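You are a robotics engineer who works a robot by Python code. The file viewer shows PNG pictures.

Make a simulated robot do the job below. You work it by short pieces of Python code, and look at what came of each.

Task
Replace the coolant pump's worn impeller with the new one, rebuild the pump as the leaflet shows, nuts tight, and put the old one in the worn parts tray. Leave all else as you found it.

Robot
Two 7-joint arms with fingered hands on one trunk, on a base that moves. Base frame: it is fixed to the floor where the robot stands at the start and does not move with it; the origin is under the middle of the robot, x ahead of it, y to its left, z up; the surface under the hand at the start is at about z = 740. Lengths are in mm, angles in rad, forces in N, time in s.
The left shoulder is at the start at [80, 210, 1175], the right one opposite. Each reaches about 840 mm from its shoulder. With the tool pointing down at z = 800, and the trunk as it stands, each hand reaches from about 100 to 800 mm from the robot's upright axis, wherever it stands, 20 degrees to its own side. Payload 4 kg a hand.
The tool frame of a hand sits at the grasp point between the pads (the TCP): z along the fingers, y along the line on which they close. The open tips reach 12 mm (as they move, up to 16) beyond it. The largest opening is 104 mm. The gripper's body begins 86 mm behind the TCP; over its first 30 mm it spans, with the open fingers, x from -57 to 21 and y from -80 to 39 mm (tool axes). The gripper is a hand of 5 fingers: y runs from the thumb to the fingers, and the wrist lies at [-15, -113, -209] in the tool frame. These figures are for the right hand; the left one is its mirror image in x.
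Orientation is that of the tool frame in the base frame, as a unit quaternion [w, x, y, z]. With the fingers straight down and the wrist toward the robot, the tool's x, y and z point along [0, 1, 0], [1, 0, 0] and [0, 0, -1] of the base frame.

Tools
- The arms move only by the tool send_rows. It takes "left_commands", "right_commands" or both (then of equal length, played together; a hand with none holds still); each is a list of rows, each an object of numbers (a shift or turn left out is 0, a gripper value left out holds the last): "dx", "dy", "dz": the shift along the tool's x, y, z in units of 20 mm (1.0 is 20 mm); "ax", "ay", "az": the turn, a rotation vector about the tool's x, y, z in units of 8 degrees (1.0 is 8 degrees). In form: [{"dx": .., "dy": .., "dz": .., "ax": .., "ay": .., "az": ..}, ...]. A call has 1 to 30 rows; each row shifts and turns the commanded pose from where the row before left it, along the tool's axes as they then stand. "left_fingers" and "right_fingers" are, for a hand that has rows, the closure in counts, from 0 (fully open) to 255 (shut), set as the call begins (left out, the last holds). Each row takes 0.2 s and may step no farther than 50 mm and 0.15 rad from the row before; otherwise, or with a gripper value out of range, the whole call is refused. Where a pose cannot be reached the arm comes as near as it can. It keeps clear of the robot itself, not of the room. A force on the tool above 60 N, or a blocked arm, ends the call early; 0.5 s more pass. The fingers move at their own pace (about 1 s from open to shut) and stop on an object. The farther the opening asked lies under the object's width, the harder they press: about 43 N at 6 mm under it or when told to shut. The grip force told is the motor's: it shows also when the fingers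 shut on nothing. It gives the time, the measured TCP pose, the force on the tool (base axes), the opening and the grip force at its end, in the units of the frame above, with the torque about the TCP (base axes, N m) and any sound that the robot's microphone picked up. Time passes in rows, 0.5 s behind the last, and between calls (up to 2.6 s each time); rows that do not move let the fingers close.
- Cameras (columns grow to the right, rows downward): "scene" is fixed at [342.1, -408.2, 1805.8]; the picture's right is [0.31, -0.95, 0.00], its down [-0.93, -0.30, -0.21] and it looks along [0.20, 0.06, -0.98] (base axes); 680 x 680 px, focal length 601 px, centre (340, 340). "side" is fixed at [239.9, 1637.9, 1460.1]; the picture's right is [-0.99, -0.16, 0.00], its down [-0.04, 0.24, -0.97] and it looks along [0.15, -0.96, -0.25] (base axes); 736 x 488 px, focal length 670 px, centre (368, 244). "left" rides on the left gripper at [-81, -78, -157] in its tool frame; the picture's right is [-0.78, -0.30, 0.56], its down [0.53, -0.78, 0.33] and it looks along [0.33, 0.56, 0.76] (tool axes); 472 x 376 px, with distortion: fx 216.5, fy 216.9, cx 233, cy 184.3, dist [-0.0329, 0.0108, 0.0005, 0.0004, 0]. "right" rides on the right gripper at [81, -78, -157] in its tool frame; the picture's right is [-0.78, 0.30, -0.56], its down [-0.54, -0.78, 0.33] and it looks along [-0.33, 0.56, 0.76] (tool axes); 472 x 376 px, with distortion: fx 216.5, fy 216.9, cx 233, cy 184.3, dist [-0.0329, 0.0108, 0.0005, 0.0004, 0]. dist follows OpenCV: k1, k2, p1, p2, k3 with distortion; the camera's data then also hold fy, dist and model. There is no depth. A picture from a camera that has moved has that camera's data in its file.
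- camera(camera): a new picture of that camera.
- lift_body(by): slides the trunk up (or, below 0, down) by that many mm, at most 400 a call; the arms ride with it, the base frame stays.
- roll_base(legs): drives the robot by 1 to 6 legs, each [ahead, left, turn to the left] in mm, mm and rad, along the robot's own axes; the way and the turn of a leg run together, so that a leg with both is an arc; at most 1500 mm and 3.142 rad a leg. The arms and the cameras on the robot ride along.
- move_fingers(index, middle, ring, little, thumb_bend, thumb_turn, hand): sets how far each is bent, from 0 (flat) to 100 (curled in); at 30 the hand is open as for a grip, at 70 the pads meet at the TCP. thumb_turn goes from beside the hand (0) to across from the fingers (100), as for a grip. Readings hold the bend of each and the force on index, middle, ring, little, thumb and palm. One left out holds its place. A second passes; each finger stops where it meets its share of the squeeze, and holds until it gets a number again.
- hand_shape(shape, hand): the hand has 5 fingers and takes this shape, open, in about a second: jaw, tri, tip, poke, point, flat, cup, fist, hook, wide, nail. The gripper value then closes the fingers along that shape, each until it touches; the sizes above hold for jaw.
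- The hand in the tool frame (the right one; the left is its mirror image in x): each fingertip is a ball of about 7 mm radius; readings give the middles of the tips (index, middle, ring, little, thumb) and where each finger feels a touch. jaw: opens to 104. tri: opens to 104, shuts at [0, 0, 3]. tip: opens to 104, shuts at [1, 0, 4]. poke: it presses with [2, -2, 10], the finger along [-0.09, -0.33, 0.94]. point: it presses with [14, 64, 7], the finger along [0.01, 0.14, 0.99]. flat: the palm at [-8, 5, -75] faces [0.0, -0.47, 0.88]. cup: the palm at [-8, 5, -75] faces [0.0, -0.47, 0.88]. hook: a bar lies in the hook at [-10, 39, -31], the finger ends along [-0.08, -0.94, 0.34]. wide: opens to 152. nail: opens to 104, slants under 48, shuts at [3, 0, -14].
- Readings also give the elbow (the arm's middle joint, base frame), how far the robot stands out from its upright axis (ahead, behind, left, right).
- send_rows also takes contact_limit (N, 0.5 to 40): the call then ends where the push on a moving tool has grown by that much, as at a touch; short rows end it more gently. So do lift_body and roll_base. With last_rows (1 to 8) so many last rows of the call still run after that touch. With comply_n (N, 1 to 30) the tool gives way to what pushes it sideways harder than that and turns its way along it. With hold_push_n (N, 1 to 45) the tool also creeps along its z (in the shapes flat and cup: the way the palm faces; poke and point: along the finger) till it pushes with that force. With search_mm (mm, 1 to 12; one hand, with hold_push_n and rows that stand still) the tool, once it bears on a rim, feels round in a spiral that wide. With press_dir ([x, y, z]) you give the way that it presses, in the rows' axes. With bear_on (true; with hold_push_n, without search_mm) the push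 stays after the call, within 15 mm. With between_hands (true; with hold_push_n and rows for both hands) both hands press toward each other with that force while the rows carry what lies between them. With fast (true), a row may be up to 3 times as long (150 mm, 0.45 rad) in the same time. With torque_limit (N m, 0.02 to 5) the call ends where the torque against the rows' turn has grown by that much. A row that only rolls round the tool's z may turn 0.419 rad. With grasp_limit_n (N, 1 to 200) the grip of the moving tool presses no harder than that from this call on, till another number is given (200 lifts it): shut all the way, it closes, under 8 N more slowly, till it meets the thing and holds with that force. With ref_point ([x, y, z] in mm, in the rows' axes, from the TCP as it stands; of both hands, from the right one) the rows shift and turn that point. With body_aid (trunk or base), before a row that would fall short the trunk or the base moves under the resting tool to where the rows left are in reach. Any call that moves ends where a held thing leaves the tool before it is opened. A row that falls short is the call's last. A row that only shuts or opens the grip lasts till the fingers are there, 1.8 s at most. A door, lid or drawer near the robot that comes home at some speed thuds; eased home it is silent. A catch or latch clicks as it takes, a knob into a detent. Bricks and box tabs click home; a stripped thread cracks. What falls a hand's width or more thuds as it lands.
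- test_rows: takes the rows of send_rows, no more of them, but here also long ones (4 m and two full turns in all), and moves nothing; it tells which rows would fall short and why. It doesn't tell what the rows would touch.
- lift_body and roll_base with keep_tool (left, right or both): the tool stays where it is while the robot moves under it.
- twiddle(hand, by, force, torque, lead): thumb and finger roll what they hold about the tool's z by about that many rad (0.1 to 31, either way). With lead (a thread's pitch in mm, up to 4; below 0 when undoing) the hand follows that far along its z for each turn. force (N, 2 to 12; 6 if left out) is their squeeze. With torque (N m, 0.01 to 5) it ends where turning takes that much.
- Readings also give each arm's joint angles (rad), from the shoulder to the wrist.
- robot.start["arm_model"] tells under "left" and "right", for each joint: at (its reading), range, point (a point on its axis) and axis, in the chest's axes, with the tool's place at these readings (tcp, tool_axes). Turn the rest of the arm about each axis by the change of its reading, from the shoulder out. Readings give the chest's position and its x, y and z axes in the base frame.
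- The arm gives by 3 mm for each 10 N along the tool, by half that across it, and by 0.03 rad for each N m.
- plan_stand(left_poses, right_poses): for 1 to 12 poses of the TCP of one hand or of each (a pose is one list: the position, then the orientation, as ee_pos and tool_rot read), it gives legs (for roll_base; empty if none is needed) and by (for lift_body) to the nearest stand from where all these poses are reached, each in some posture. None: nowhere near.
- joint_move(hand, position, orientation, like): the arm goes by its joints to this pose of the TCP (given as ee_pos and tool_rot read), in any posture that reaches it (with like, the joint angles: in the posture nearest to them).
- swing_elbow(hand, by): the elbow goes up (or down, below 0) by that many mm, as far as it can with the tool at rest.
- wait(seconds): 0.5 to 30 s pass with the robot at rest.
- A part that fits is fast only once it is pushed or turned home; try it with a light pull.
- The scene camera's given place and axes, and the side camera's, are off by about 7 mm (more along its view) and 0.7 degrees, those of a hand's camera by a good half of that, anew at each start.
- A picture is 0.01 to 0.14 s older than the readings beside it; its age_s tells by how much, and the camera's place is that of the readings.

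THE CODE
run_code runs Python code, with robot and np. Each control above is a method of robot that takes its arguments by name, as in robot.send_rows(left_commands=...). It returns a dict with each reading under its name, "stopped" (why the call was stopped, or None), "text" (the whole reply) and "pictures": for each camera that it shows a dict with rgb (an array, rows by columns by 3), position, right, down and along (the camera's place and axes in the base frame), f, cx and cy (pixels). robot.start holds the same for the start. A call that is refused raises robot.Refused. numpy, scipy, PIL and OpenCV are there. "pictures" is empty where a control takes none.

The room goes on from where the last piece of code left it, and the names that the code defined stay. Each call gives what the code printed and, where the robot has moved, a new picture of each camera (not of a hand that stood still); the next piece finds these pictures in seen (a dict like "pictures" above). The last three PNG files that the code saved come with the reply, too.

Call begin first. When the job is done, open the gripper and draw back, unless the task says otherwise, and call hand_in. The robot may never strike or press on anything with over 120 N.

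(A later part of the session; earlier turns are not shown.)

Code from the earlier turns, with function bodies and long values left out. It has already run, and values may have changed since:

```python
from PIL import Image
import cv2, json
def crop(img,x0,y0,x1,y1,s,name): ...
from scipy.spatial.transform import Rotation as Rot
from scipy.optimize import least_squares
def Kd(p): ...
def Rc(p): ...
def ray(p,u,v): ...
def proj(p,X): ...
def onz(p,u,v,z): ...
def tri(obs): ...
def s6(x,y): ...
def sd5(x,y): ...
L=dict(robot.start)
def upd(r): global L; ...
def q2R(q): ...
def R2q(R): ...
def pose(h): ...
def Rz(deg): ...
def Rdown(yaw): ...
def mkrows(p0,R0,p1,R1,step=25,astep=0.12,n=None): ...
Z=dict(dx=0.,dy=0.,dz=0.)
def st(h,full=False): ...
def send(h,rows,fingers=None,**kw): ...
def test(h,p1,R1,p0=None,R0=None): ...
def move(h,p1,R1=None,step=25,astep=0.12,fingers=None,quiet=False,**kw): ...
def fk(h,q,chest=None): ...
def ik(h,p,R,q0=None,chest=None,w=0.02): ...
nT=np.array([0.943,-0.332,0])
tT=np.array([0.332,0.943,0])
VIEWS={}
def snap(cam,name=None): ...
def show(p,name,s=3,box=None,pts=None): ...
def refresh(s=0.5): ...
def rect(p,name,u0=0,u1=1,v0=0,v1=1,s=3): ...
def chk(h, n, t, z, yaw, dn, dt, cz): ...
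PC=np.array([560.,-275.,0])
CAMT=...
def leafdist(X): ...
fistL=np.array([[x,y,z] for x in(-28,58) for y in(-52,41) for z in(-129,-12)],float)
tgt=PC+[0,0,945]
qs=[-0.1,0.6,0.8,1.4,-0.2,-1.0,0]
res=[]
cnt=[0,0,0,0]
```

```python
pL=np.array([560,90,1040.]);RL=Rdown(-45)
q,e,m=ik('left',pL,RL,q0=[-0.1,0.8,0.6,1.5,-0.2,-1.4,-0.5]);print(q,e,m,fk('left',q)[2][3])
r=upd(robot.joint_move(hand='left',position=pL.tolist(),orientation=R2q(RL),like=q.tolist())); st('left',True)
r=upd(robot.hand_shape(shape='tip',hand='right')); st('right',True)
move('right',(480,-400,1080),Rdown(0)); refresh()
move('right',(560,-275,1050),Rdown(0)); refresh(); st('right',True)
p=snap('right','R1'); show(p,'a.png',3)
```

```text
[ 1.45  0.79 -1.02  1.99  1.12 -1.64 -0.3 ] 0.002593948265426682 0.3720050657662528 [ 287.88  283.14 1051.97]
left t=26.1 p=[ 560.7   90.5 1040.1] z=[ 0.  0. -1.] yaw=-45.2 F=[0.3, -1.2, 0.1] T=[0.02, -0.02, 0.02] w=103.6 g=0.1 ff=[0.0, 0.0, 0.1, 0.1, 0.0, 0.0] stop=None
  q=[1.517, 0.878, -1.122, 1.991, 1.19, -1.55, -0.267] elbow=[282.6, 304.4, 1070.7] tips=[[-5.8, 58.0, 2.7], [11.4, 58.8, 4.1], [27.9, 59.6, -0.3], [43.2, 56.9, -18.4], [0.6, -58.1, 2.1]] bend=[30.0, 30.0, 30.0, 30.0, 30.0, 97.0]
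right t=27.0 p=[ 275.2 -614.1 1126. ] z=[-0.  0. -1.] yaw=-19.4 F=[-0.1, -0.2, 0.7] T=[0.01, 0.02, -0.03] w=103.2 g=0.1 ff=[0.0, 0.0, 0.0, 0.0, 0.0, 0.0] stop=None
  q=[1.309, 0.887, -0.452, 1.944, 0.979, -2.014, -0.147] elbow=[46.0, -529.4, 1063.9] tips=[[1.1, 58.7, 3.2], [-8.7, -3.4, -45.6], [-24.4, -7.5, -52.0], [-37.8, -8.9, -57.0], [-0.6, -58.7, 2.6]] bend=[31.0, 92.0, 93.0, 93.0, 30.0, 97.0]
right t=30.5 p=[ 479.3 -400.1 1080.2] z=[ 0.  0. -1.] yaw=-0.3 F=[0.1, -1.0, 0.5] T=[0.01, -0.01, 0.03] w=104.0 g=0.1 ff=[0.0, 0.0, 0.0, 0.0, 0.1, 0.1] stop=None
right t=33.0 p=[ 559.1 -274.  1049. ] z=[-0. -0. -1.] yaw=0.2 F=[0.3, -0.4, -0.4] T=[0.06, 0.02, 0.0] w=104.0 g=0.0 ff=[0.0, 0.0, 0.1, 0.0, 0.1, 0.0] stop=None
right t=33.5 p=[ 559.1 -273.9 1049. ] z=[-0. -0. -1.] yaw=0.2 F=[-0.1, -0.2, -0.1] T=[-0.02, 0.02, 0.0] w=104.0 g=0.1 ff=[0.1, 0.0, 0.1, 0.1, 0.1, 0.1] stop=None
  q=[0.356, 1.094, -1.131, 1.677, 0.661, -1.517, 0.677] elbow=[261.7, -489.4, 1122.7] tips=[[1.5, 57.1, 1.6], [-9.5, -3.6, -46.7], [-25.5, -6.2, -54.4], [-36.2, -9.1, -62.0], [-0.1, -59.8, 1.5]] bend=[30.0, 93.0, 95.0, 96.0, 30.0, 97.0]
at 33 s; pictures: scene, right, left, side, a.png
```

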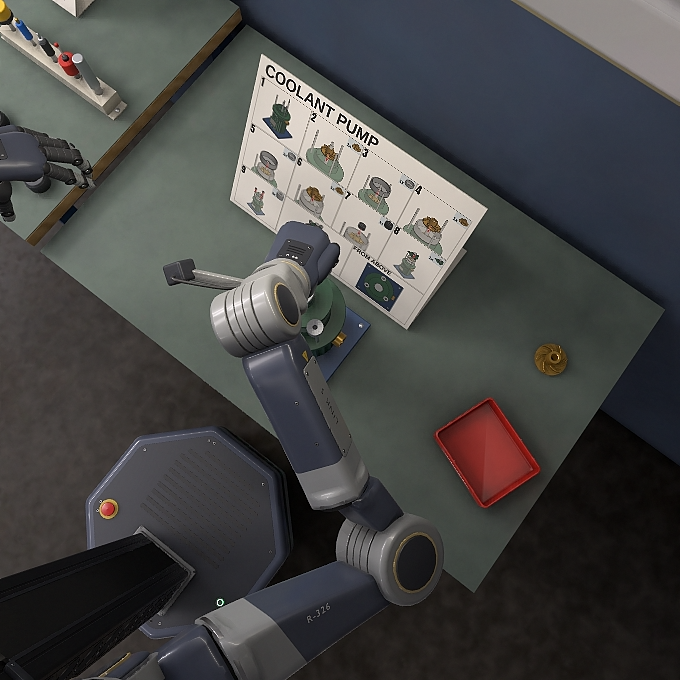

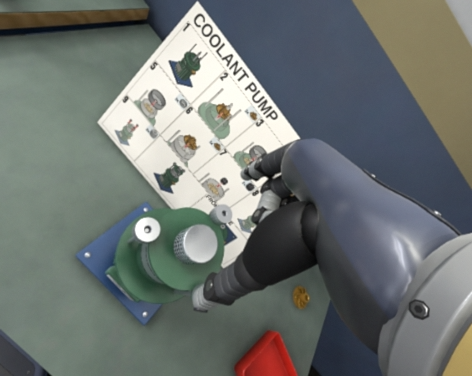

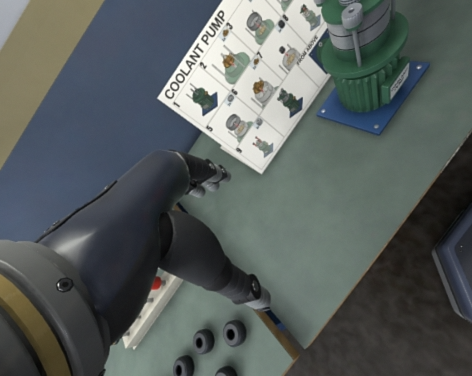

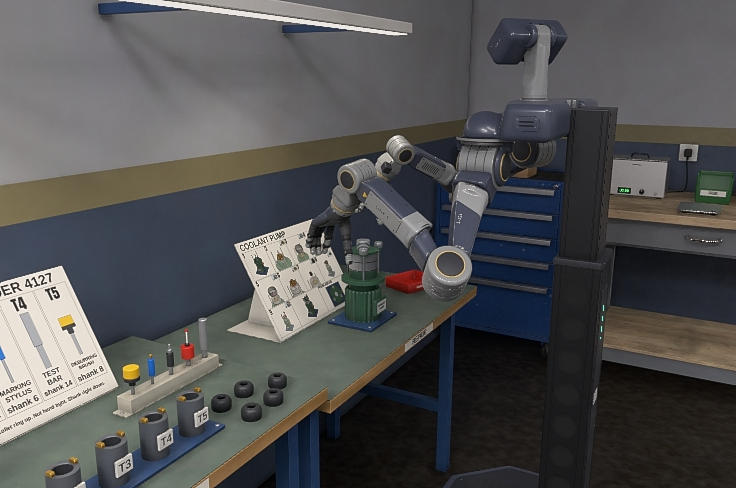

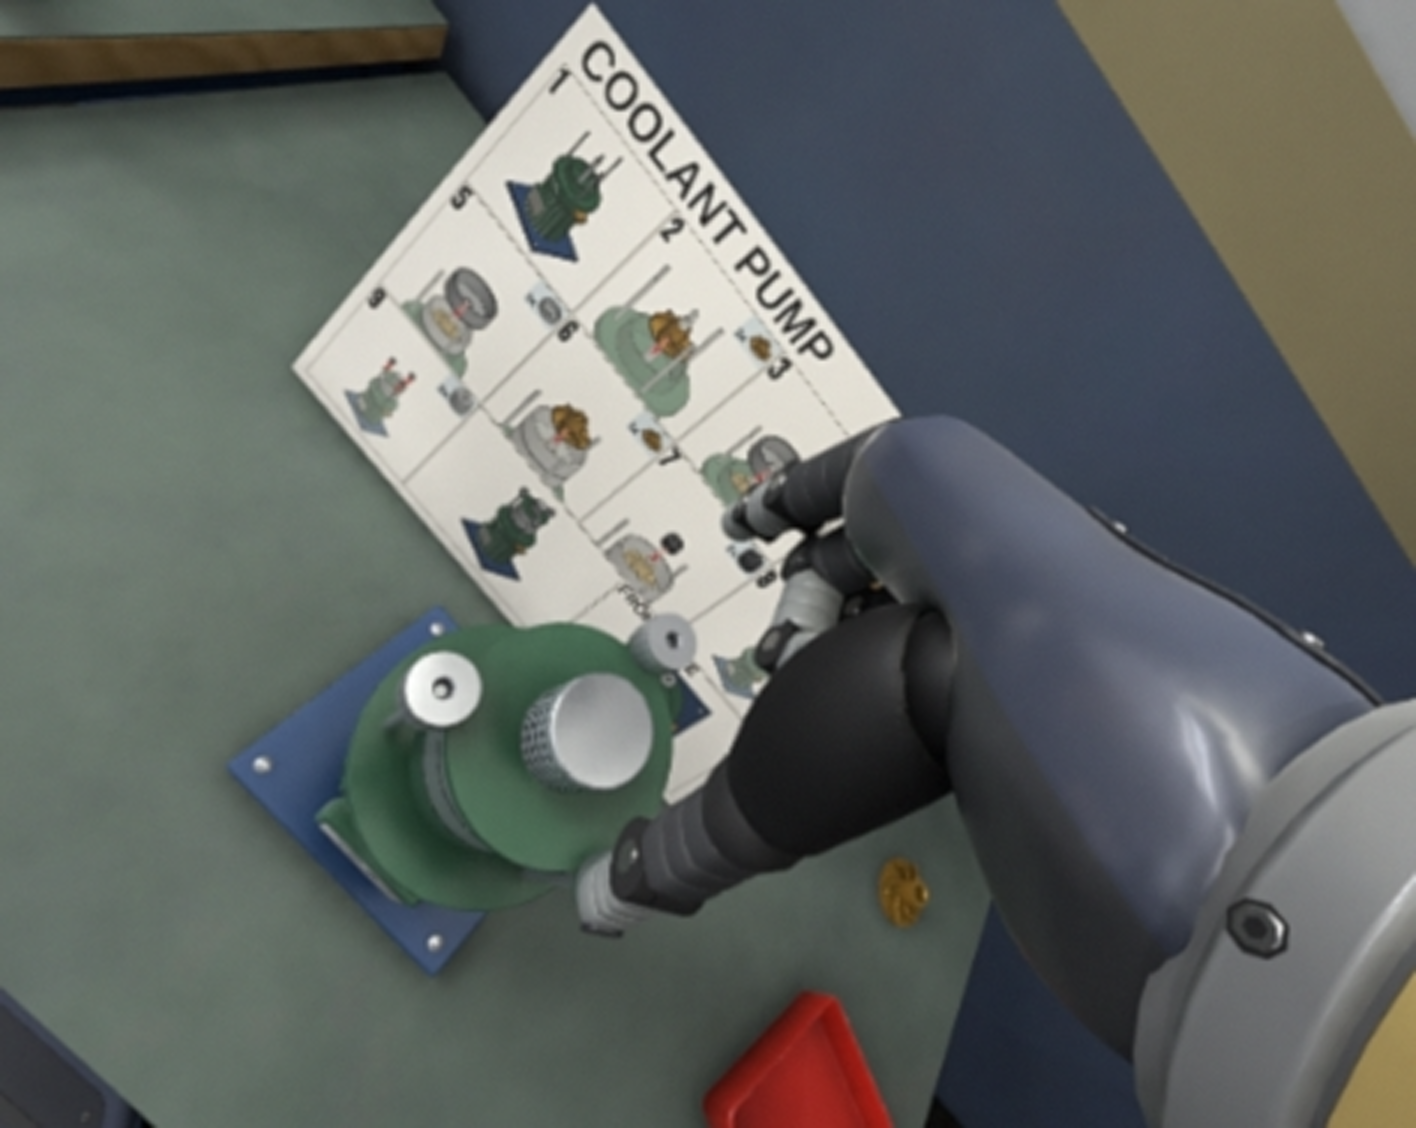

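```python
top=PC+[0,0,984]
def Rt(yaw,rx=0,ry=0): return Rdown(yaw)@Rot.from_rotvec(np.radians([rx,ry,0])).as_matrix()
plan=[(0,0,0,(50,0,45)),(-35,0,0,(50,0,45)),(-35,0,0,(10,0,70)),(35,0,0,(50,0,45)),(70,0,0,(50,0,45)),(70,0,0,(15,0,65)),(30,20,0,(60,30,60)),(10,0,20,(60,0,60)),(10,15,-20,(40,0,70)),(0,0,0,(90,-30,110))]
for i,(y,rx,ry,off) in enumerate(plan):
    R=Rt(y,rx,ry); p=top-R@np.array(off,float)
    tipz=min((p+R@np.array(t))[2] for t in[(0,65,10),(0,-68,10)])
    q,e,m=ik('right',p,R)
    print(i,p,round(tipz),round(e,1),round(m,2),round(leafdist(p+R@np.array([0,65,10]))[0]))
    if e>1 or tipz<1005: continue
    move('right',p,R,quiet=True); refresh(0.7); st('right')
    snap('right',f'C{i}')
def sheet(names,fn,s=1.5,cols=3,box=(0,0,330,376)):
    ims=[cv2.resize(VIEWS[n]['rgb'][box[1]:box[3],box[0]:box[2]],None,fx=s,fy=s,interpolation=cv2.INTER_CUBIC) for n in names]
    while len(ims)%cols: ims.append(ims[0]*0)
    Image.fromarray(np.vstack([np.hstack(ims[i:i+cols]) for i in range(0,len(ims),cols)])).save(fn)
names=[n for n in VIEWS if n[0]=='C']
sheet(names[:6],'a.png'); sheet(names[6:],'b.png')
```

```text
0 [ 560. -325. 1029.] 1019 0.0 0.74 170
right t=35.2 p=[ 561.  -325.  1030.7] z=[-0. -0. -1.] yaw=0.2 F=[-0.1, -0.1, -0.4] T=[-0.01, 0.02, -0.02] w=104.0 g=0.1 ff=[0.0, 0.1, 0.0, 0.0, 0.0, 0.0] stop=None
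1 [ 531.32 -315.96 1029.  ] 1019 0.0 0.48 195
right t=37.5 p=[ 531.7 -315.6 1027.8] z=[-0.  0. -1.] yaw=-35.1 F=[-0.6, -0.4, 0.4] T=[0.01, -0.01, 0.0] w=104.0 g=0.0 ff=[0.0, 0.1, 0.0, 0.0, 0.0, 0.0] stop=None
2 [ 554.26 -283.19 1054.  ] 1044 0.0 0.45 202
right t=39.0 p=[ 553.3 -282.  1053.7] z=[ 0.01  0.01 -1.  ] yaw=-34.6 F=[-0.2, -0.2, 0.4] T=[0.02, 0.02, -0.03] w=104.0 g=0.0 ff=[0.1, 0.0, 0.1, 0.0, 0.0, 0.1] stop=None
3 [ 588.68 -315.96 1029.  ] 1019 0.0 0.77 170
right t=42.3 p=[ 588.6 -317.5 1031.9] z=[-0. -0. -1.] yaw=34.7 F=[1.1, -0.5, -0.4] T=[0.0, -0.03, -0.01] w=104.0 g=0.0 ff=[0.1, 0.1, 0.0, 0.0, 0.1, 0.2] stop=None
4 [ 606.98 -292.1  1029.  ] 1019 0.0 0.64 194
right t=44.6 p=[ 605.6 -292.4 1027.2] z=[ 0.  0. -1.] yaw=69.9 F=[-0.3, -0.6, -0.2] T=[-0.04, -0.02, -0.01] w=104.0 g=0.1 ff=[0.0, 0.1, 0.0, 0.0, 0.0, 0.0] stop=None
5 [ 574.1  -280.13 1049.  ] 1039 0.0 0.65 236
right t=46.1 p=[ 575.1 -280.  1048.8] z=[ 0.  0. -1.] yaw=69.9 F=[1.0, 0.9, -0.3] T=[0.0, 0.01, 0.01] w=104.0 g=0.1 ff=[0.0, 0.1, 0.0, 0.1, 0.0, 0.1] stop=None
6 [ 583.36 -330.8  1050.64] 1019 0.0 0.6 170
right t=48.5 p=[ 584.4 -328.6 1050.8] z=[-0.3  -0.17 -0.94] yaw=30.4 F=[0.1, 0.3, 0.5] T=[-0.03, -0.01, -0.02] w=104.0 g=0.1 ff=[0.0, 0.1, 0.1, 0.1, 0.0, 0.1] stop=None
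7 [ 573.35 -350.73 1019.86] 1010 0.0 0.85 152
right t=50.8 p=[ 572.7 -353.3 1021.8] z=[-0.05  0.33 -0.94] yaw=9.8 F=[0.5, -0.3, -0.5] T=[0.01, 0.01, -0.03] w=104.0 g=0.1 ff=[0.1, 0.0, 0.0, 0.0, 0.1, 0.1] stop=None
8 [ 581.67 -285.33 1060.97] 1035 0.0 0.52 180
right t=53.4 p=[ 581.4 -284.1 1061.1] z=[-0.19 -0.37 -0.91] yaw=7.5 F=[-0.6, -0.4, 0.5] T=[0.03, -0.01, 0.0] w=104.0 g=0.1 ff=[0.1, 0.0, 0.0, 0.0, 0.1, 0.0] stop=None
9 [ 590. -365. 1094.] 1084 0.0 0.72 186
right t=55.4 p=[ 590.5 -366.5 1093.8] z=[-0.   -0.01 -1.  ] yaw=0.2 F=[0.3, 0.1, 0.5] T=[0.02, 0.02, 0.0] w=104.0 g=0.1 ff=[0.0, 0.1, 0.0, 0.0, 0.1, 0.0] stop=None
at 55 s; pictures: scene, right, side, a.png, b.png
```

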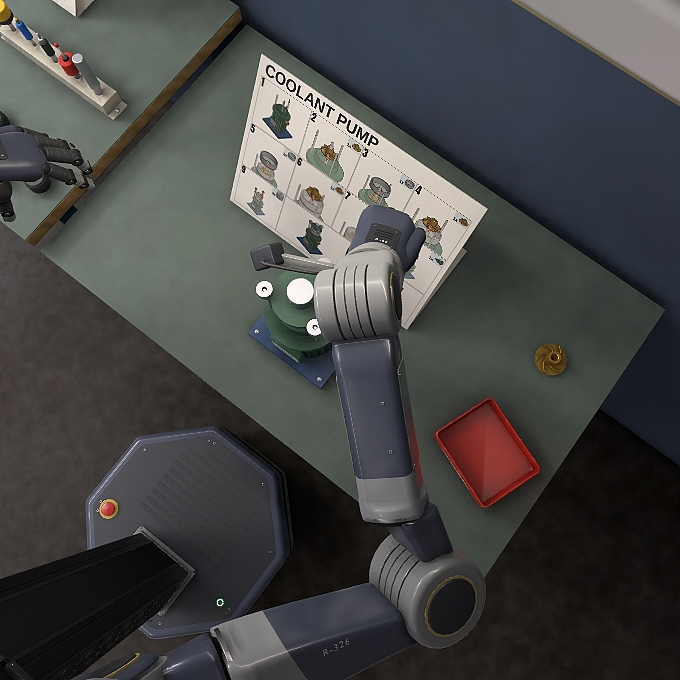

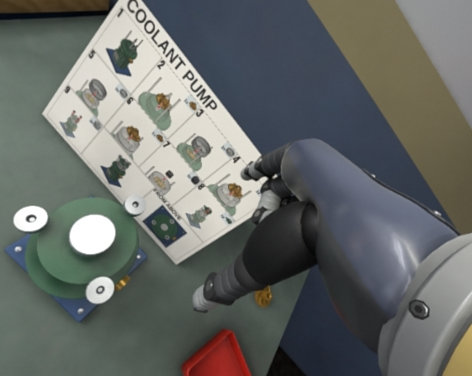

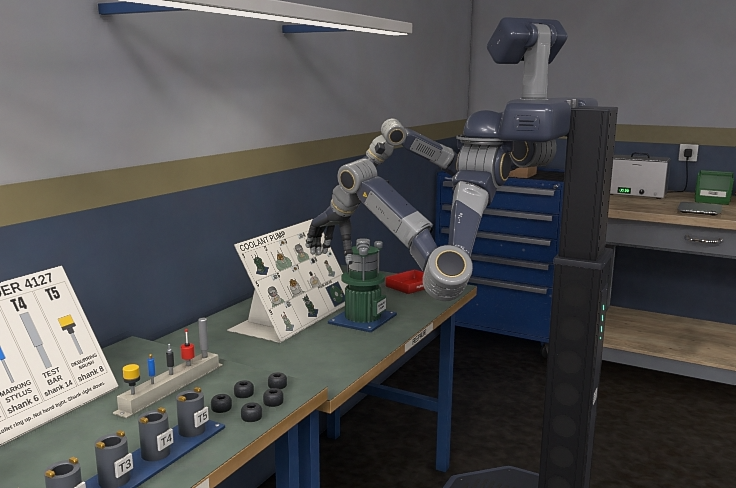

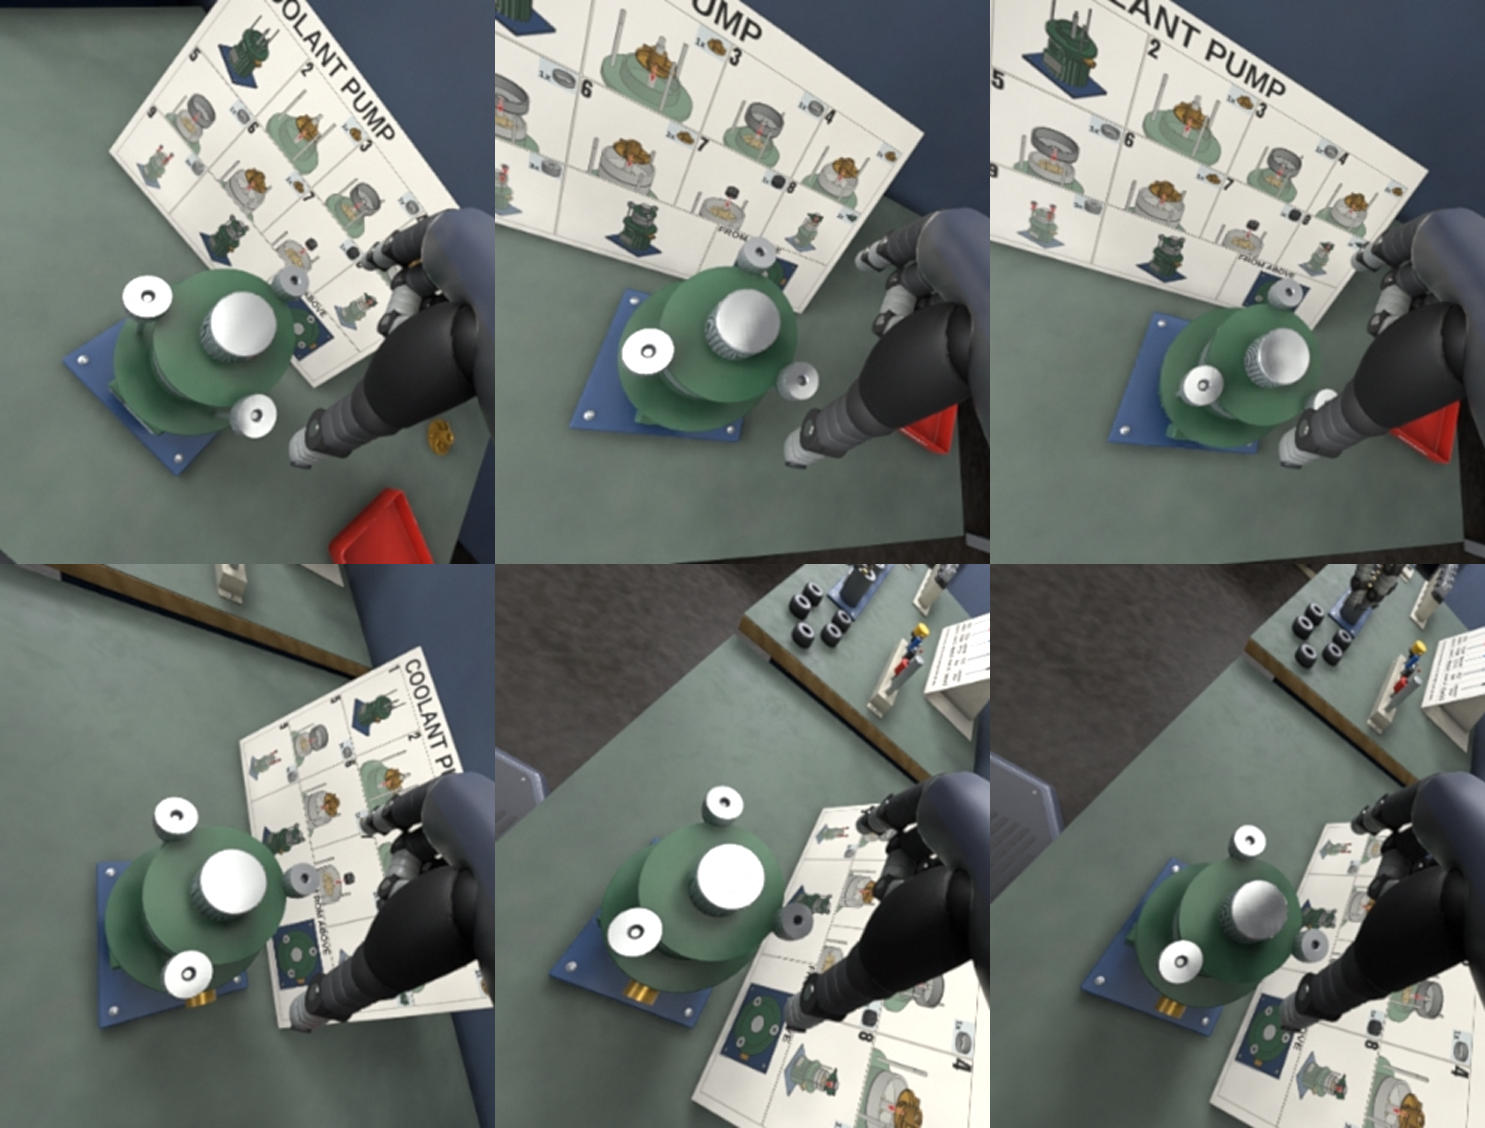

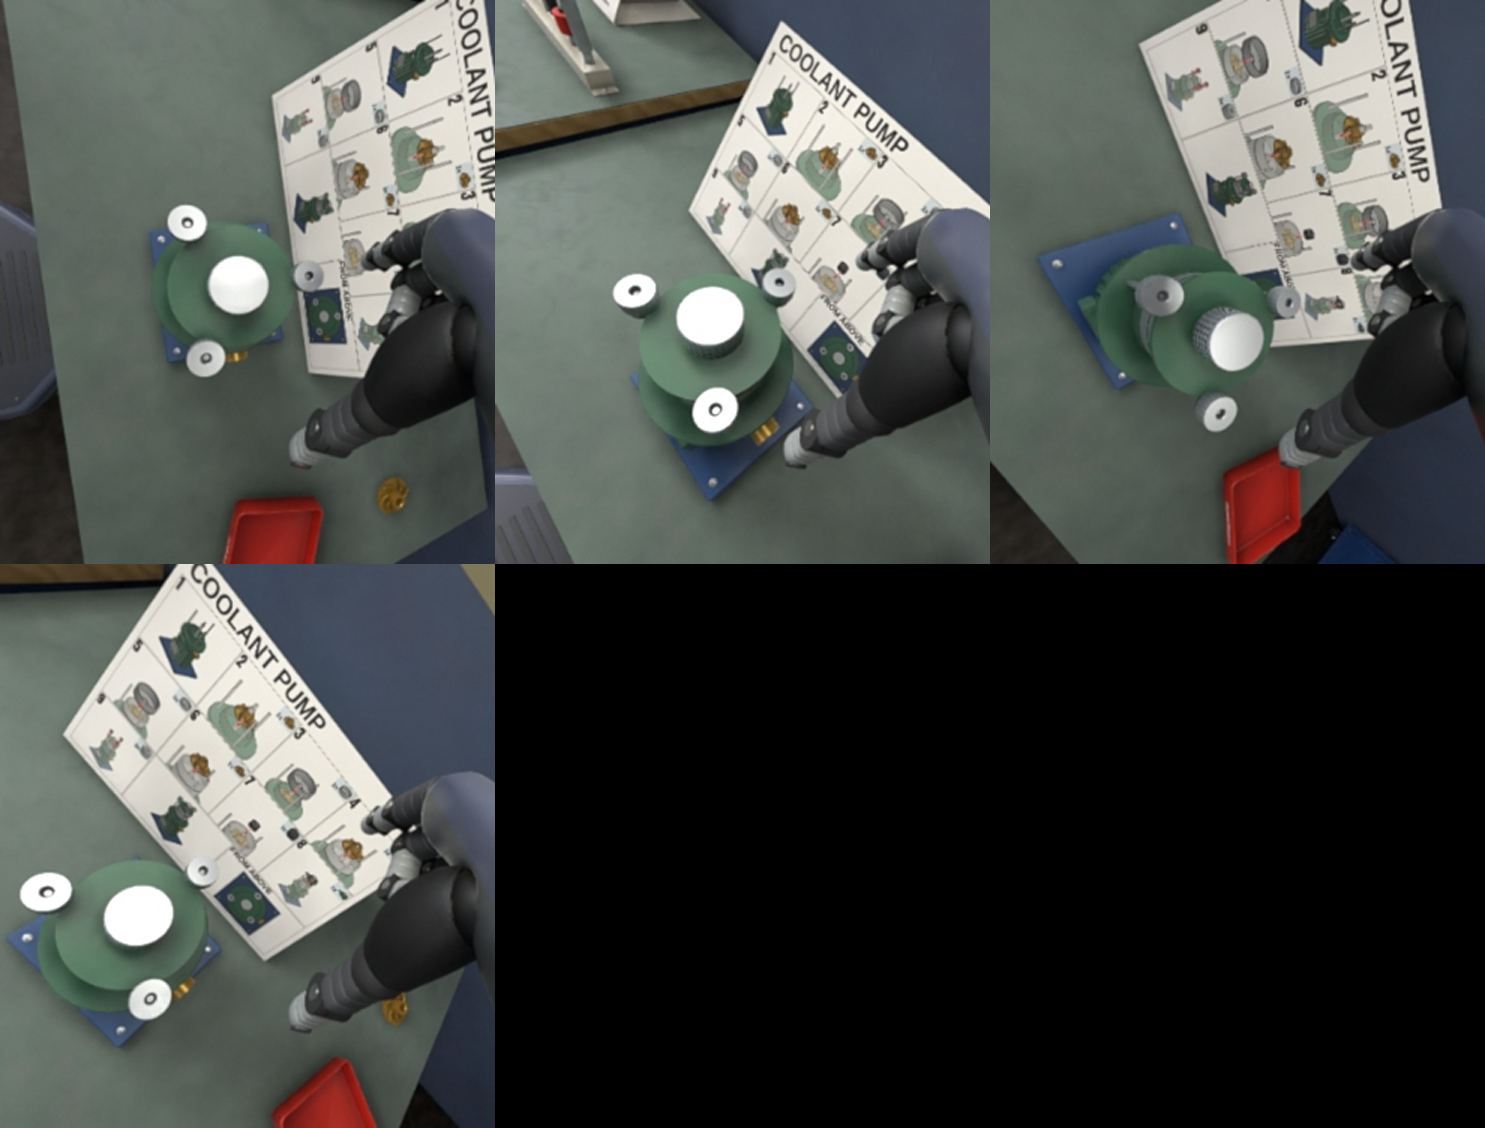

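```python
raw={'C0':((0,0),dict(A=(148,296),B=(293,280),C=(256,415),b1=(83,360),b4=(178,458),BL=(109,151),BR=(315,388))),
'C1':((495,0),dict(A=(648,351),B=(760,251),C=(801,381),b1=(588,415),b2=(634,301),b4=(730,430),TR=(924,133))),
'C2':((990,0),dict(A=(1203,385),B=(1289,292),b1=(1125,430),b2=(1161,323),TR=(1428,170))),
'C3':((0,564),dict(A=(176,815),B=(305,878),C=(189,973),b1=(111,872),b4=(111,1011),b3=(238,979),BL=(239,740),TL=(421,646),BR=(278,1028))),
'C4':((495,564),dict(A=(725,802),B=(796,920),C=(635,932),b4=(571,966),b3=(688,1013),BL=(823,807),BR=(692,1099))),
'C5':((990,564),dict(A=(1249,840),B=(1315,944),C=(1181,961),b1=(1176,868),b4=(1101,980),b3=(1203,1023),BL=(1322,825),BR=(1210,1102))),
'C6':((0,0),dict(A=(187,222),B=(309,275),C=(206,358),b1=(161,239),b2=(259,231),b4=(176,351),BL=(272,96),BR=(308,374))),
'C7':((495,0),dict(A=(635,290),B=(779,283),C=(715,409),b4=(712,482),b3=(800,406),BL=(689,210),TL=(780,21))),
'C8':((990,0),dict(A=(1162,295),B=(1288,301),C=(1220,413),b1=(1058,264),b2=(1176,225),b4=(1122,376),BL=(1139,45))),
'C9':((0,564),dict(A=(46,891),B=(203,870),C=(150,998),b1=(27,938),b4=(121,1030),b3=(208,949),BL=(63,735),BR=(265,960)))}
from scipy.ndimage import map_coordinates, gaussian_filter
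def gray(p): return p['rgb'].astype(np.float32).mean(2)
def centroid(g,u,v,r,sign):
    for _ in range(5):
        yy,xx=np.mgrid[-r:r+.01:.25,-r:r+.01:.25]; m=xx**2+yy**2<=r*r
        val=map_coordinates(g,[v+yy,u+xx],order=1)*sign
        ring=np.median(val[m&(xx**2+yy**2>(r-1)**2)]); pk=np.percentile(val[m],92)
        w=np.clip((val-ring)/(pk-ring+1e-6)-0.25,0,0.35)*m
        u+=(w*xx).sum()/w.sum(); v+=(w*yy).sum()/w.sum()
    return u,v
OBS=[]
for n,(o,f) in raw.items():
    g=gray(VIEWS[n])
    for k,(x,y) in f.items():
        u=(x-o[0]+.5)/1.5-.5; v=(y-o[1]+.5)/1.5-.5
        if k in'ABC': u2,v2=centroid(g,u,v,6,-1)
        elif k[0]=='b': u2,v2=centroid(g,u,v,5,1)
        else:
            c=cv2.cornerSubPix(g,np.array([[[u,v]]],np.float32),(4,4),(-1,-1),(3,30,0.01))[0,0]; u2,v2=c
        if np.hypot(u2-u,v2-v)>2: print('moved',n,k,u2-u,v2-v); u2,v2=u,v
        OBS.append((n,k,float(u2),float(v2)))
keys=sorted({o[1] for o in OBS})
X0={k:tri([(VIEWS[n],u,v) for n,kk,u,v in OBS if kk==k])[0] for k in keys}
def corr(p,d,e=None):
    R=Rc(p); q=dict(p); pos=np.array(p['position'])+R@d[:3]; R2=R@Rot.from_rotvec(d[3:6]).as_matrix()
    if e is not None: pos=pos+e[:3]; R2=Rot.from_rotvec(e[3:]).as_matrix()@R2
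    q['position']=pos; q['right'],q['down'],q['along']=R2.T; return q
vn=list(raw)
def fres(x):
    d=x[:6]; X=x[6:6+3*len(keys)].reshape(-1,3); E=x[6+3*len(keys):].reshape(-1,6)
    out=[]
    for i,n in enumerate(vn):
        q=corr(VIEWS[n],d,E[i]); ob=[o for o in OBS if o[0]==n]
        out.append((proj(q,X[[keys.index(o[1]) for o in ob]])-np.array([o[2:] for o in ob])).ravel()/0.3)
    out.append((E/np.array([.5,.5,.5,.002,.002,.002])).ravel()); out.append(d/np.array([4,4,4,.008,.008,.008]))
    return np.concatenate(out)
x0=np.r_[np.zeros(6),np.concatenate([X0[k] for k in keys]),np.zeros(6*len(vn))]
s=least_squares(fres,x0,loss='soft_l1',x_scale='jac')
DR=s.x[:6]; print(DR[:3],np.degrees(DR[3:]),'rms px',np.sqrt(np.mean(s.fun[:2*len(OBS)]**2))*0.3)
cov=np.linalg.inv(s.jac.T@s.jac); sd=np.sqrt(np.diag(cov)); print(sd[:3],np.degrees(sd[3:6]))
XB={k:s.x[6+3*i:9+3*i] for i,k in enumerate(keys)}
for i,k in enumerate(keys): print(k,XB[k],sd[6+3*i:9+3*i],X0[k])
E=s.x[6+3*len(keys):].reshape(-1,6); print(np.c_[E[:,:3],E[:,3:]*1000])
c=(XB['A']+XB['B']+XB['C'])/3; print(c,[np.linalg.norm(XB[k]-c) for k in'ABC'],sum(XB['b%d'%i] for i in(1,2,3,4))/4)
```

```text
moved C2 A 2.05453620663053 0.08728617450105958
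moved C5 b3 1.4429241731436662 -1.6733451373564776
moved C5 BL 2.5328217 -0.91734314
[0.19 1.4  5.93] [ 0.14  0.06 -0.23] rms px 0.3009065490031324
[0.91 0.68 1.96] [0.13 0.11 0.17]
A [ 542.73 -225.31  979.09] [0.54 0.71 1.27] [ 541.67 -221.98  977.57]
B [ 603.12 -296.44  978.29] [0.62 0.54 1.32] [ 603.71 -295.5   976.22]
BL [745.38 -55.18 748.74] [2.3  2.43 3.98] [751.28 -46.05 736.73]
BR [ 605.71 -448.69  746.38] [1.33 1.99 4.81] [ 607.05 -455.98  725.52]
C [ 511.32 -313.21  979.02] [0.62 0.54 1.3 ] [ 509.07 -312.42  975.18]
TL [ 888.06 -103.69 1005.7 ] [9.82 5.47 4.51] [ 901.06  -95.06 1002.81]
TR [ 748.68 -503.   1004.27] [6.55 8.8  5.53] [ 738.34 -487.   1016.36]
b1 [ 518.69 -189.32  753.31] [0.87 1.11 3.43] [ 517.06 -184.34  744.17]
b2 [ 633.6  -230.63  755.95] [1.38 0.97 4.68] [ 635.38 -227.92  750.98]
b3 [ 586.75 -366.66  749.22] [1.46 1.21 7.11] [ 588.38 -369.49  723.42]
b4 [ 470.38 -324.27  751.53] [1.07 0.83 3.41] [ 466.01 -323.61  738.68]
[[ 0.3  -0.68 -0.03 -1.   -1.09 -0.16]
 [-1.52 -0.13  0.63 -1.12  0.01  0.04]
 [ 0.34  0.45 -0.22  1.61  0.19  0.48]
 [ 0.14 -0.21 -0.05 -1.67 -1.56 -1.2 ]
 [ 0.25 -0.01 -0.03  0.21  0.7  -0.14]
 [-0.41 -0.1   0.02  0.18 -0.66  0.57]
 [ 0.1   1.01 -0.    0.64 -0.1  -0.03]
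 [-0.12  0.3   0.05  0.68  0.14 -0.64]
 [-0.2  -0.1  -0.16  0.41  2.13 -0.88]
 [ 0.1  -0.1   0.02  0.34  0.26  1.28]]
[ 552.39 -278.32  978.8 ] [np.float64(53.882296768332786), np.float64(53.87434669354265), np.float64(53.88939719171543)] [ 552.35 -277.72  752.5 ]
at 55 s; pictures: none, as the robot has not moved
```

```python
CV={n:corr(VIEWS[n],DR,E[i]) for i,n in enumerate(vn)}
def circ(c,r,n=72,nrm=None,a0=0,a1=360):
    a=np.radians(np.linspace(a0,a1,n,endpoint=False)); P_=np.c_[np.cos(a),np.sin(a),0*a]*r
    if nrm is not None: P_=P_@Rot.align_vectors([nrm],[[0,0,1]])[0].as_matrix().T
    return np.array(c)+P_
def edges(p,X,w=2.5):
    uv=proj(p,X); t=np.gradient(uv,axis=0); t/=np.linalg.norm(t,axis=1)[:,None]+1e-9; nn=np.c_[t[:,1],-t[:,0]]
    ss=np.arange(-w-.5,w+.51,.25); pts=uv[:,None]+ss[None,:,None]*nn[:,None]
    img=p['rgb'].astype(np.float32)
    val=np.stack([map_coordinates(img[...,c],[pts[...,1],pts[...,0]],order=3,mode='nearest') for c in range(3)],-1)
    g=np.linalg.norm(val[:,4:]-val[:,:-4],axis=-1); s2=ss[2:-2]
    i=g.argmax(1); ok=(i>0)&(i<len(s2)-1)&(g.max(1)>10)&(uv[:,0]>3)&(uv[:,0]<img.shape[1]-3)&(uv[:,1]>3)&(uv[:,1]<img.shape[0]-3)
    i=np.clip(i,1,len(s2)-2); k=np.arange(len(i)); a,b,c=g[k,i-1],g[k,i],g[k,i+1]
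    off=s2[i]+.25*np.clip(0.5*(a-c)/(a-2*b+c-1e-9),-1,1)
    return uv+off[:,None]*nn,nn,ok,g.max(1)
def fitc(views,c,r,free='xyzr',n=72,ws=(3,2,1.5),a0=0,a1=360,verbose=True,nrm=None,rel=False):
    x=np.r_[c,r].astype(float); idx=['xyzr'.index(k) for k in free]
    def pts(p,x):
        o=0
        if rel: d=np.array(p['position'])-x[:3]; o=np.degrees(np.arctan2(d[1],d[0]))
        return circ(x[:3],x[3],n,nrm,a0+o,a1+o)
    for w in ws:
        ed=[edges(p,pts(p,x),w) for p in views]
        def f(y):
            xx=x.copy();xx[idx]=y
            return np.concatenate([(((proj(p,pts(p,xx))-e[0])*e[1]).sum(1)*np.sqrt(np.minimum(e[3],40)/40))[e[2]] for p,e in zip(views,ed)])
        s=least_squares(f,x[idx],loss='cauchy',f_scale=0.35); x[idx]=s.x
    if verbose: print('fit',x,'med',round(float(np.median(abs(s.fun))),2),'n',len(s.fun))
    return x
vs=list(CV.values())
NUT={}
for k in'ABC': NUT[k]=fitc(vs,XB[k],12)
KN=fitc(vs,np.r_[c[:2],992],18.5)
for z in (958,962,966): CO=fitc(vs,np.r_[c[:2],z],44)
FL=fitc(vs,np.r_[c[:2],885],63)
for n,fn in(('C0','a.png'),('C8','b.png')):
    pts=np.vstack([proj(CV[n],circ(x[:3],x[3],40)) for x in list(NUT.values())+[KN,CO,FL]])
    show(CV[n],fn,7,(60,150,230,310),pts)
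```

```text
fit [ 542.64 -225.77  978.67   12.06] med 0.17 n 704
fit [ 602.73 -296.77  978.96   11.94] med 0.18 n 628
fit [ 511.22 -313.46  978.64   12.05] med 0.16 n 683
fit [ 552.28 -278.45  991.18   19.46] med 0.19 n 715
fit [ 552.37 -278.62  962.05   45.93] med 0.16 n 500
fit [ 552.38 -278.62  962.05   45.93] med 0.16 n 501
fit [ 552.38 -278.62  962.05   45.93] med 0.16 n 500
fit [ 552.73 -278.42  881.08   65.61] med 0.25 n 385
at 55 s; pictures: a.png, b.png
```

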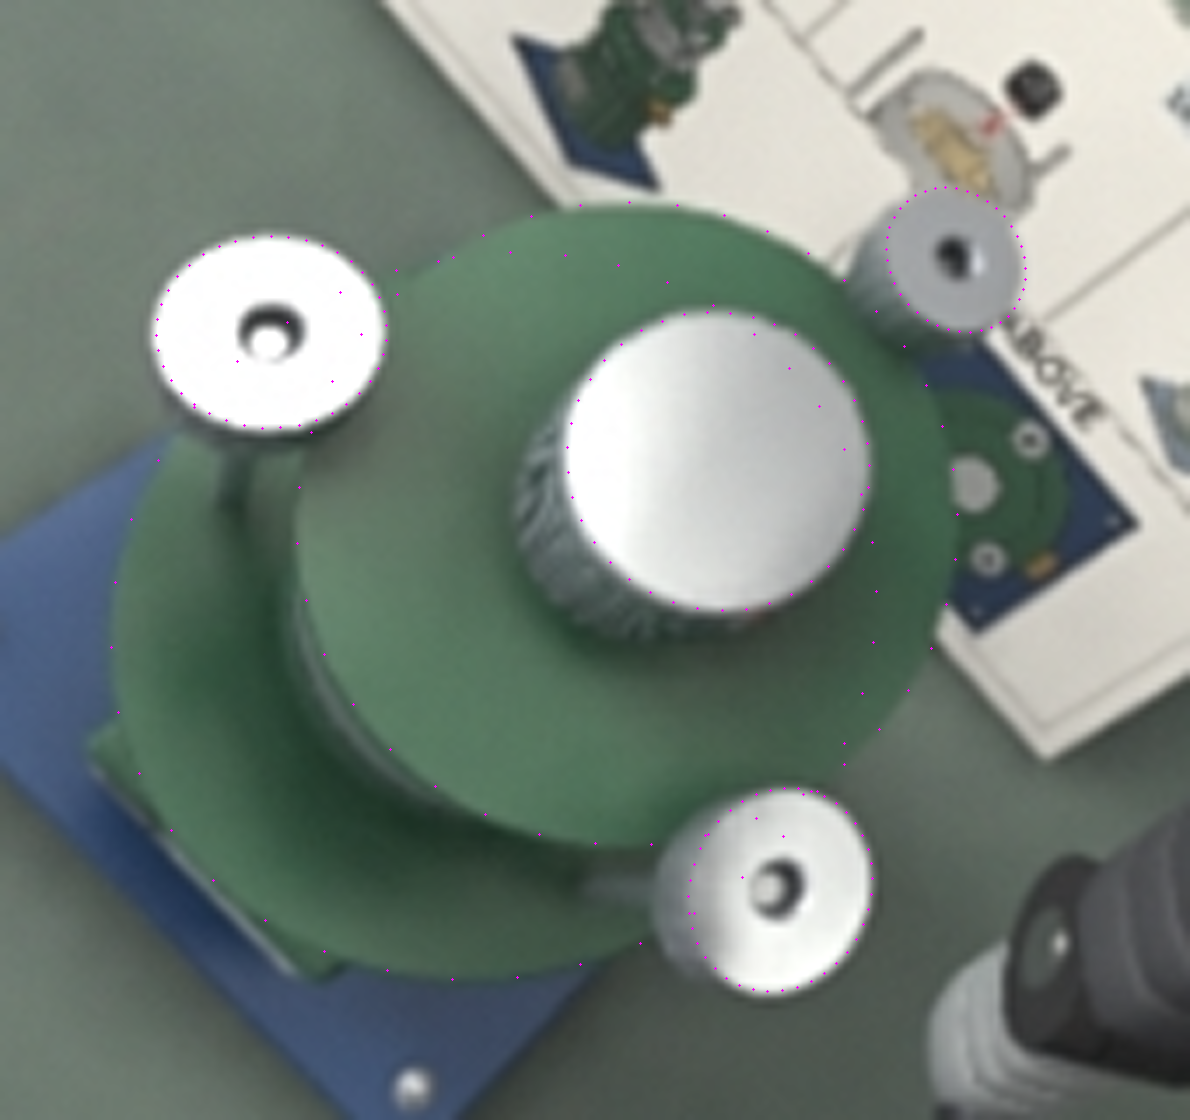

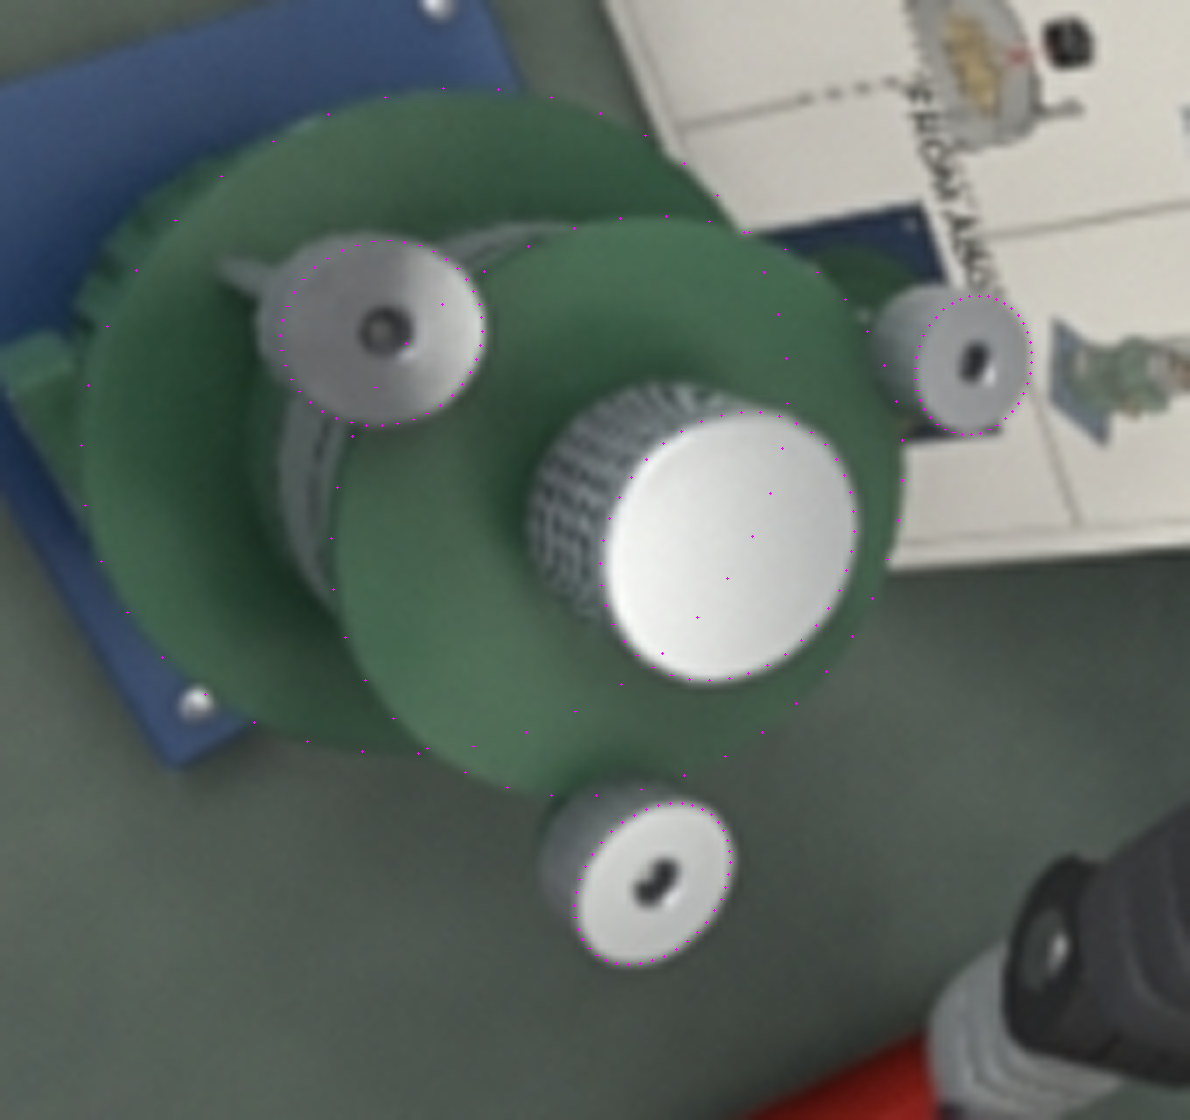

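```python
PC=np.array([552.3,-278.6,0])
def cam(name=None,h='right'):
    p=snap(h,name)
    return corr(p,DR) if h=='right' else p
def goto(h,p,R,tol=0.6,it=2,**kw):
    r=move(h,p,R,quiet=True,**kw)
    if r['stopped']: return r
    refresh()
    for i in range(it):
        a,b=pose(h)
        if np.linalg.norm(a-p)<tol and Rot.from_matrix(b.T@R).magnitude()<0.006: break
        r=send(h,mkrows(a,b,p,R)+[Z])
    st(h); return r
goto('right',PC+[0,0,1020],Rdown(5),fingers=255); st('right',True)
p=cam('T1')
pp,RR=pose('right'); tips=[pp+RR@np.array(t) for t in L['right_fingertips']]
show(p,'a.png',7,(150,150,300,290),proj(p,tips))
r=send('right',[dict(dz=0.1)]*14,contact_limit=2); print(r['text'])
refresh(); st('right',True)
p=cam('T2'); pp,RR=pose('right'); tips=[pp+RR@np.array(t) for t in L['right_fingertips']]
print(tips[0],tips[4])
show(p,'b.png',7,(150,150,300,290),np.vstack([proj(p,tips),proj(p,circ(KN[:3],KN[3],40))]))
move('right',PC+[0,0,1025],Rdown(5))
```

```text
right t=59.6 p=[ 551.4 -279.  1020.7] z=[-0.  0. -1.] yaw=5.1 F=[0.1, -0.2, -1.1] T=[0.01, 0.0, 0.0] w=0.1 g=23.0 ff=[0.1, 0.1, 0.0, 0.1, 0.0, 0.0] stop=None
right t=59.6 p=[ 551.4 -279.  1020.7] z=[-0.  0. -1.] yaw=5.1 F=[0.1, -0.2, -1.1] T=[0.01, 0.0, 0.0] w=0.1 g=23.0 ff=[0.1, 0.1, 0.0, 0.1, 0.0, 0.0] stop=None
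  q=[0.454, 1.07, -1.246, 1.691, 0.705, -1.384, 0.613] elbow=[241.8, -504.5, 1120.1] tips=[[2.2, 3.5, 4.3], [-9.5, -3.6, -46.7], [-25.5, -6.2, -54.4], [-36.2, -9.1, -62.0], [0.5, -7.9, 3.2]] bend=[69.0, 93.0, 95.0, 96.0, 70.0, 100.0]
time_s: 62.9
left_ee_pos: [560.9, 91.1, 1040.9]
left_tool_rot: [-0.001, 0.925, 0.381, 0.001]
left_wrist_force: [0.2, 0.4, -0.4]
left_torque: [0.01, -0.02, -0.03]
left_width: 103.6
left_grip_force: 0.1
left_shape: jaw
left_bend: [30.0, 30.0, 30.0, 30.0, 30.0, 97.0]
left_finger forces: [0.1, 0.1, 0.0, 0.0, 0.0, 0.1]
left_fingertips: [[-5.8, 58.0, 2.7], [11.4, 58.8, 4.1], [27.9, 59.6, -0.3], [43.2, 56.9, -18.4], [0.6, -58.1, 2.1]]
left_joint angles: [1.52, 0.878, -1.122, 1.997, 1.19, -1.552, -0.265]
left_elbow: [282.0, 304.2, 1070.8]
right_ee_pos: [553.1, -280.8, 998.0]
right_tool_rot: [-0.001, 0.674, 0.738, 0.0]
right_wrist_force: [0.3, 0.3, 0.3]
right_torque: [-0.01, -0.02, 0.0]
right_width: 0.1
right_grip_force: 42.8
right_shape: tip
right_bend: [79.0, 96.0, 99.0, 100.0, 82.0, 100.0]
right_finger forces: [0.0, 0.1, 0.1, 0.0, 0.0, 0.0]
right_fingertips: [[5.6, -22.6, -9.4], [-9.8, -0.2, -54.0], [-25.8, -4.8, -62.1], [-36.9, -7.1, -67.1], [-2.9, 11.7, -4.5]]
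right_joint angles: [0.476, 1.033, -1.293, 1.684, 0.672, -1.332, 0.613]
right_elbow: [235.8, -507.4, 1109.3]
right joints allow a turn about the tool's z of: [2.793, -2.618]
trunk travel left (down, up): [-645.0, 195.0]
robot x, y, heading: [68.7, -83.4, -0.336]
stands out: [574.0, 270.0, 507.0, 415.0]
chest position: [68.9, -80.9, 1270.3]
chest axes: [[0.9436, -0.331, -0.0023], [0.331, 0.9436, -0.0009], [0.0025, 0.0001, 1.0]]
stopped in row 14 (right hand): the force on the tool changed by as much as was asked; the commanded pose now lies on the row's line, as far along as the tool got
right t=63.5 p=[ 552.6 -278.9 1001.7] z=[ 0.01  0.   -1.  ] yaw=5.1 F=[0.4, 0.3, 7.4] T=[-0.01, 0.03, 0.02] w=0.1 g=43.2 ff=[0.0, 0.0, 0.1, 0.0, 8.6, 0.1] stop=None
  q=[0.473, 1.038, -1.288, 1.684, 0.675, -1.333, 0.613] elbow=[235.1, -502.6, 1112.3] tips=[[2.4, 2.0, 1.9], [-7.9, -2.1, -48.0], [-25.1, -7.1, -55.7], [-36.0, -7.4, -61.7], [-3.3, -3.4, 2.1]] bend=[71.0, 93.0, 95.0, 97.0, 72.0, 100.0]
[ 554.39 -276.33  999.81] [ 549.52 -282.49  999.58]
right t=64.2 p=[ 552.4 -280.3 1022.4] z=[-0. -0. -1.] yaw=4.8 F=[0.6, -0.2, 0.2] T=[0.0, 0.0, -0.03] w=0.1 g=43.6 ff=[0.0, 0.0, 0.0, 0.1, 0.0, 0.0] stop=None
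at 64 s; pictures: scene, right, side, a.png, b.png
```

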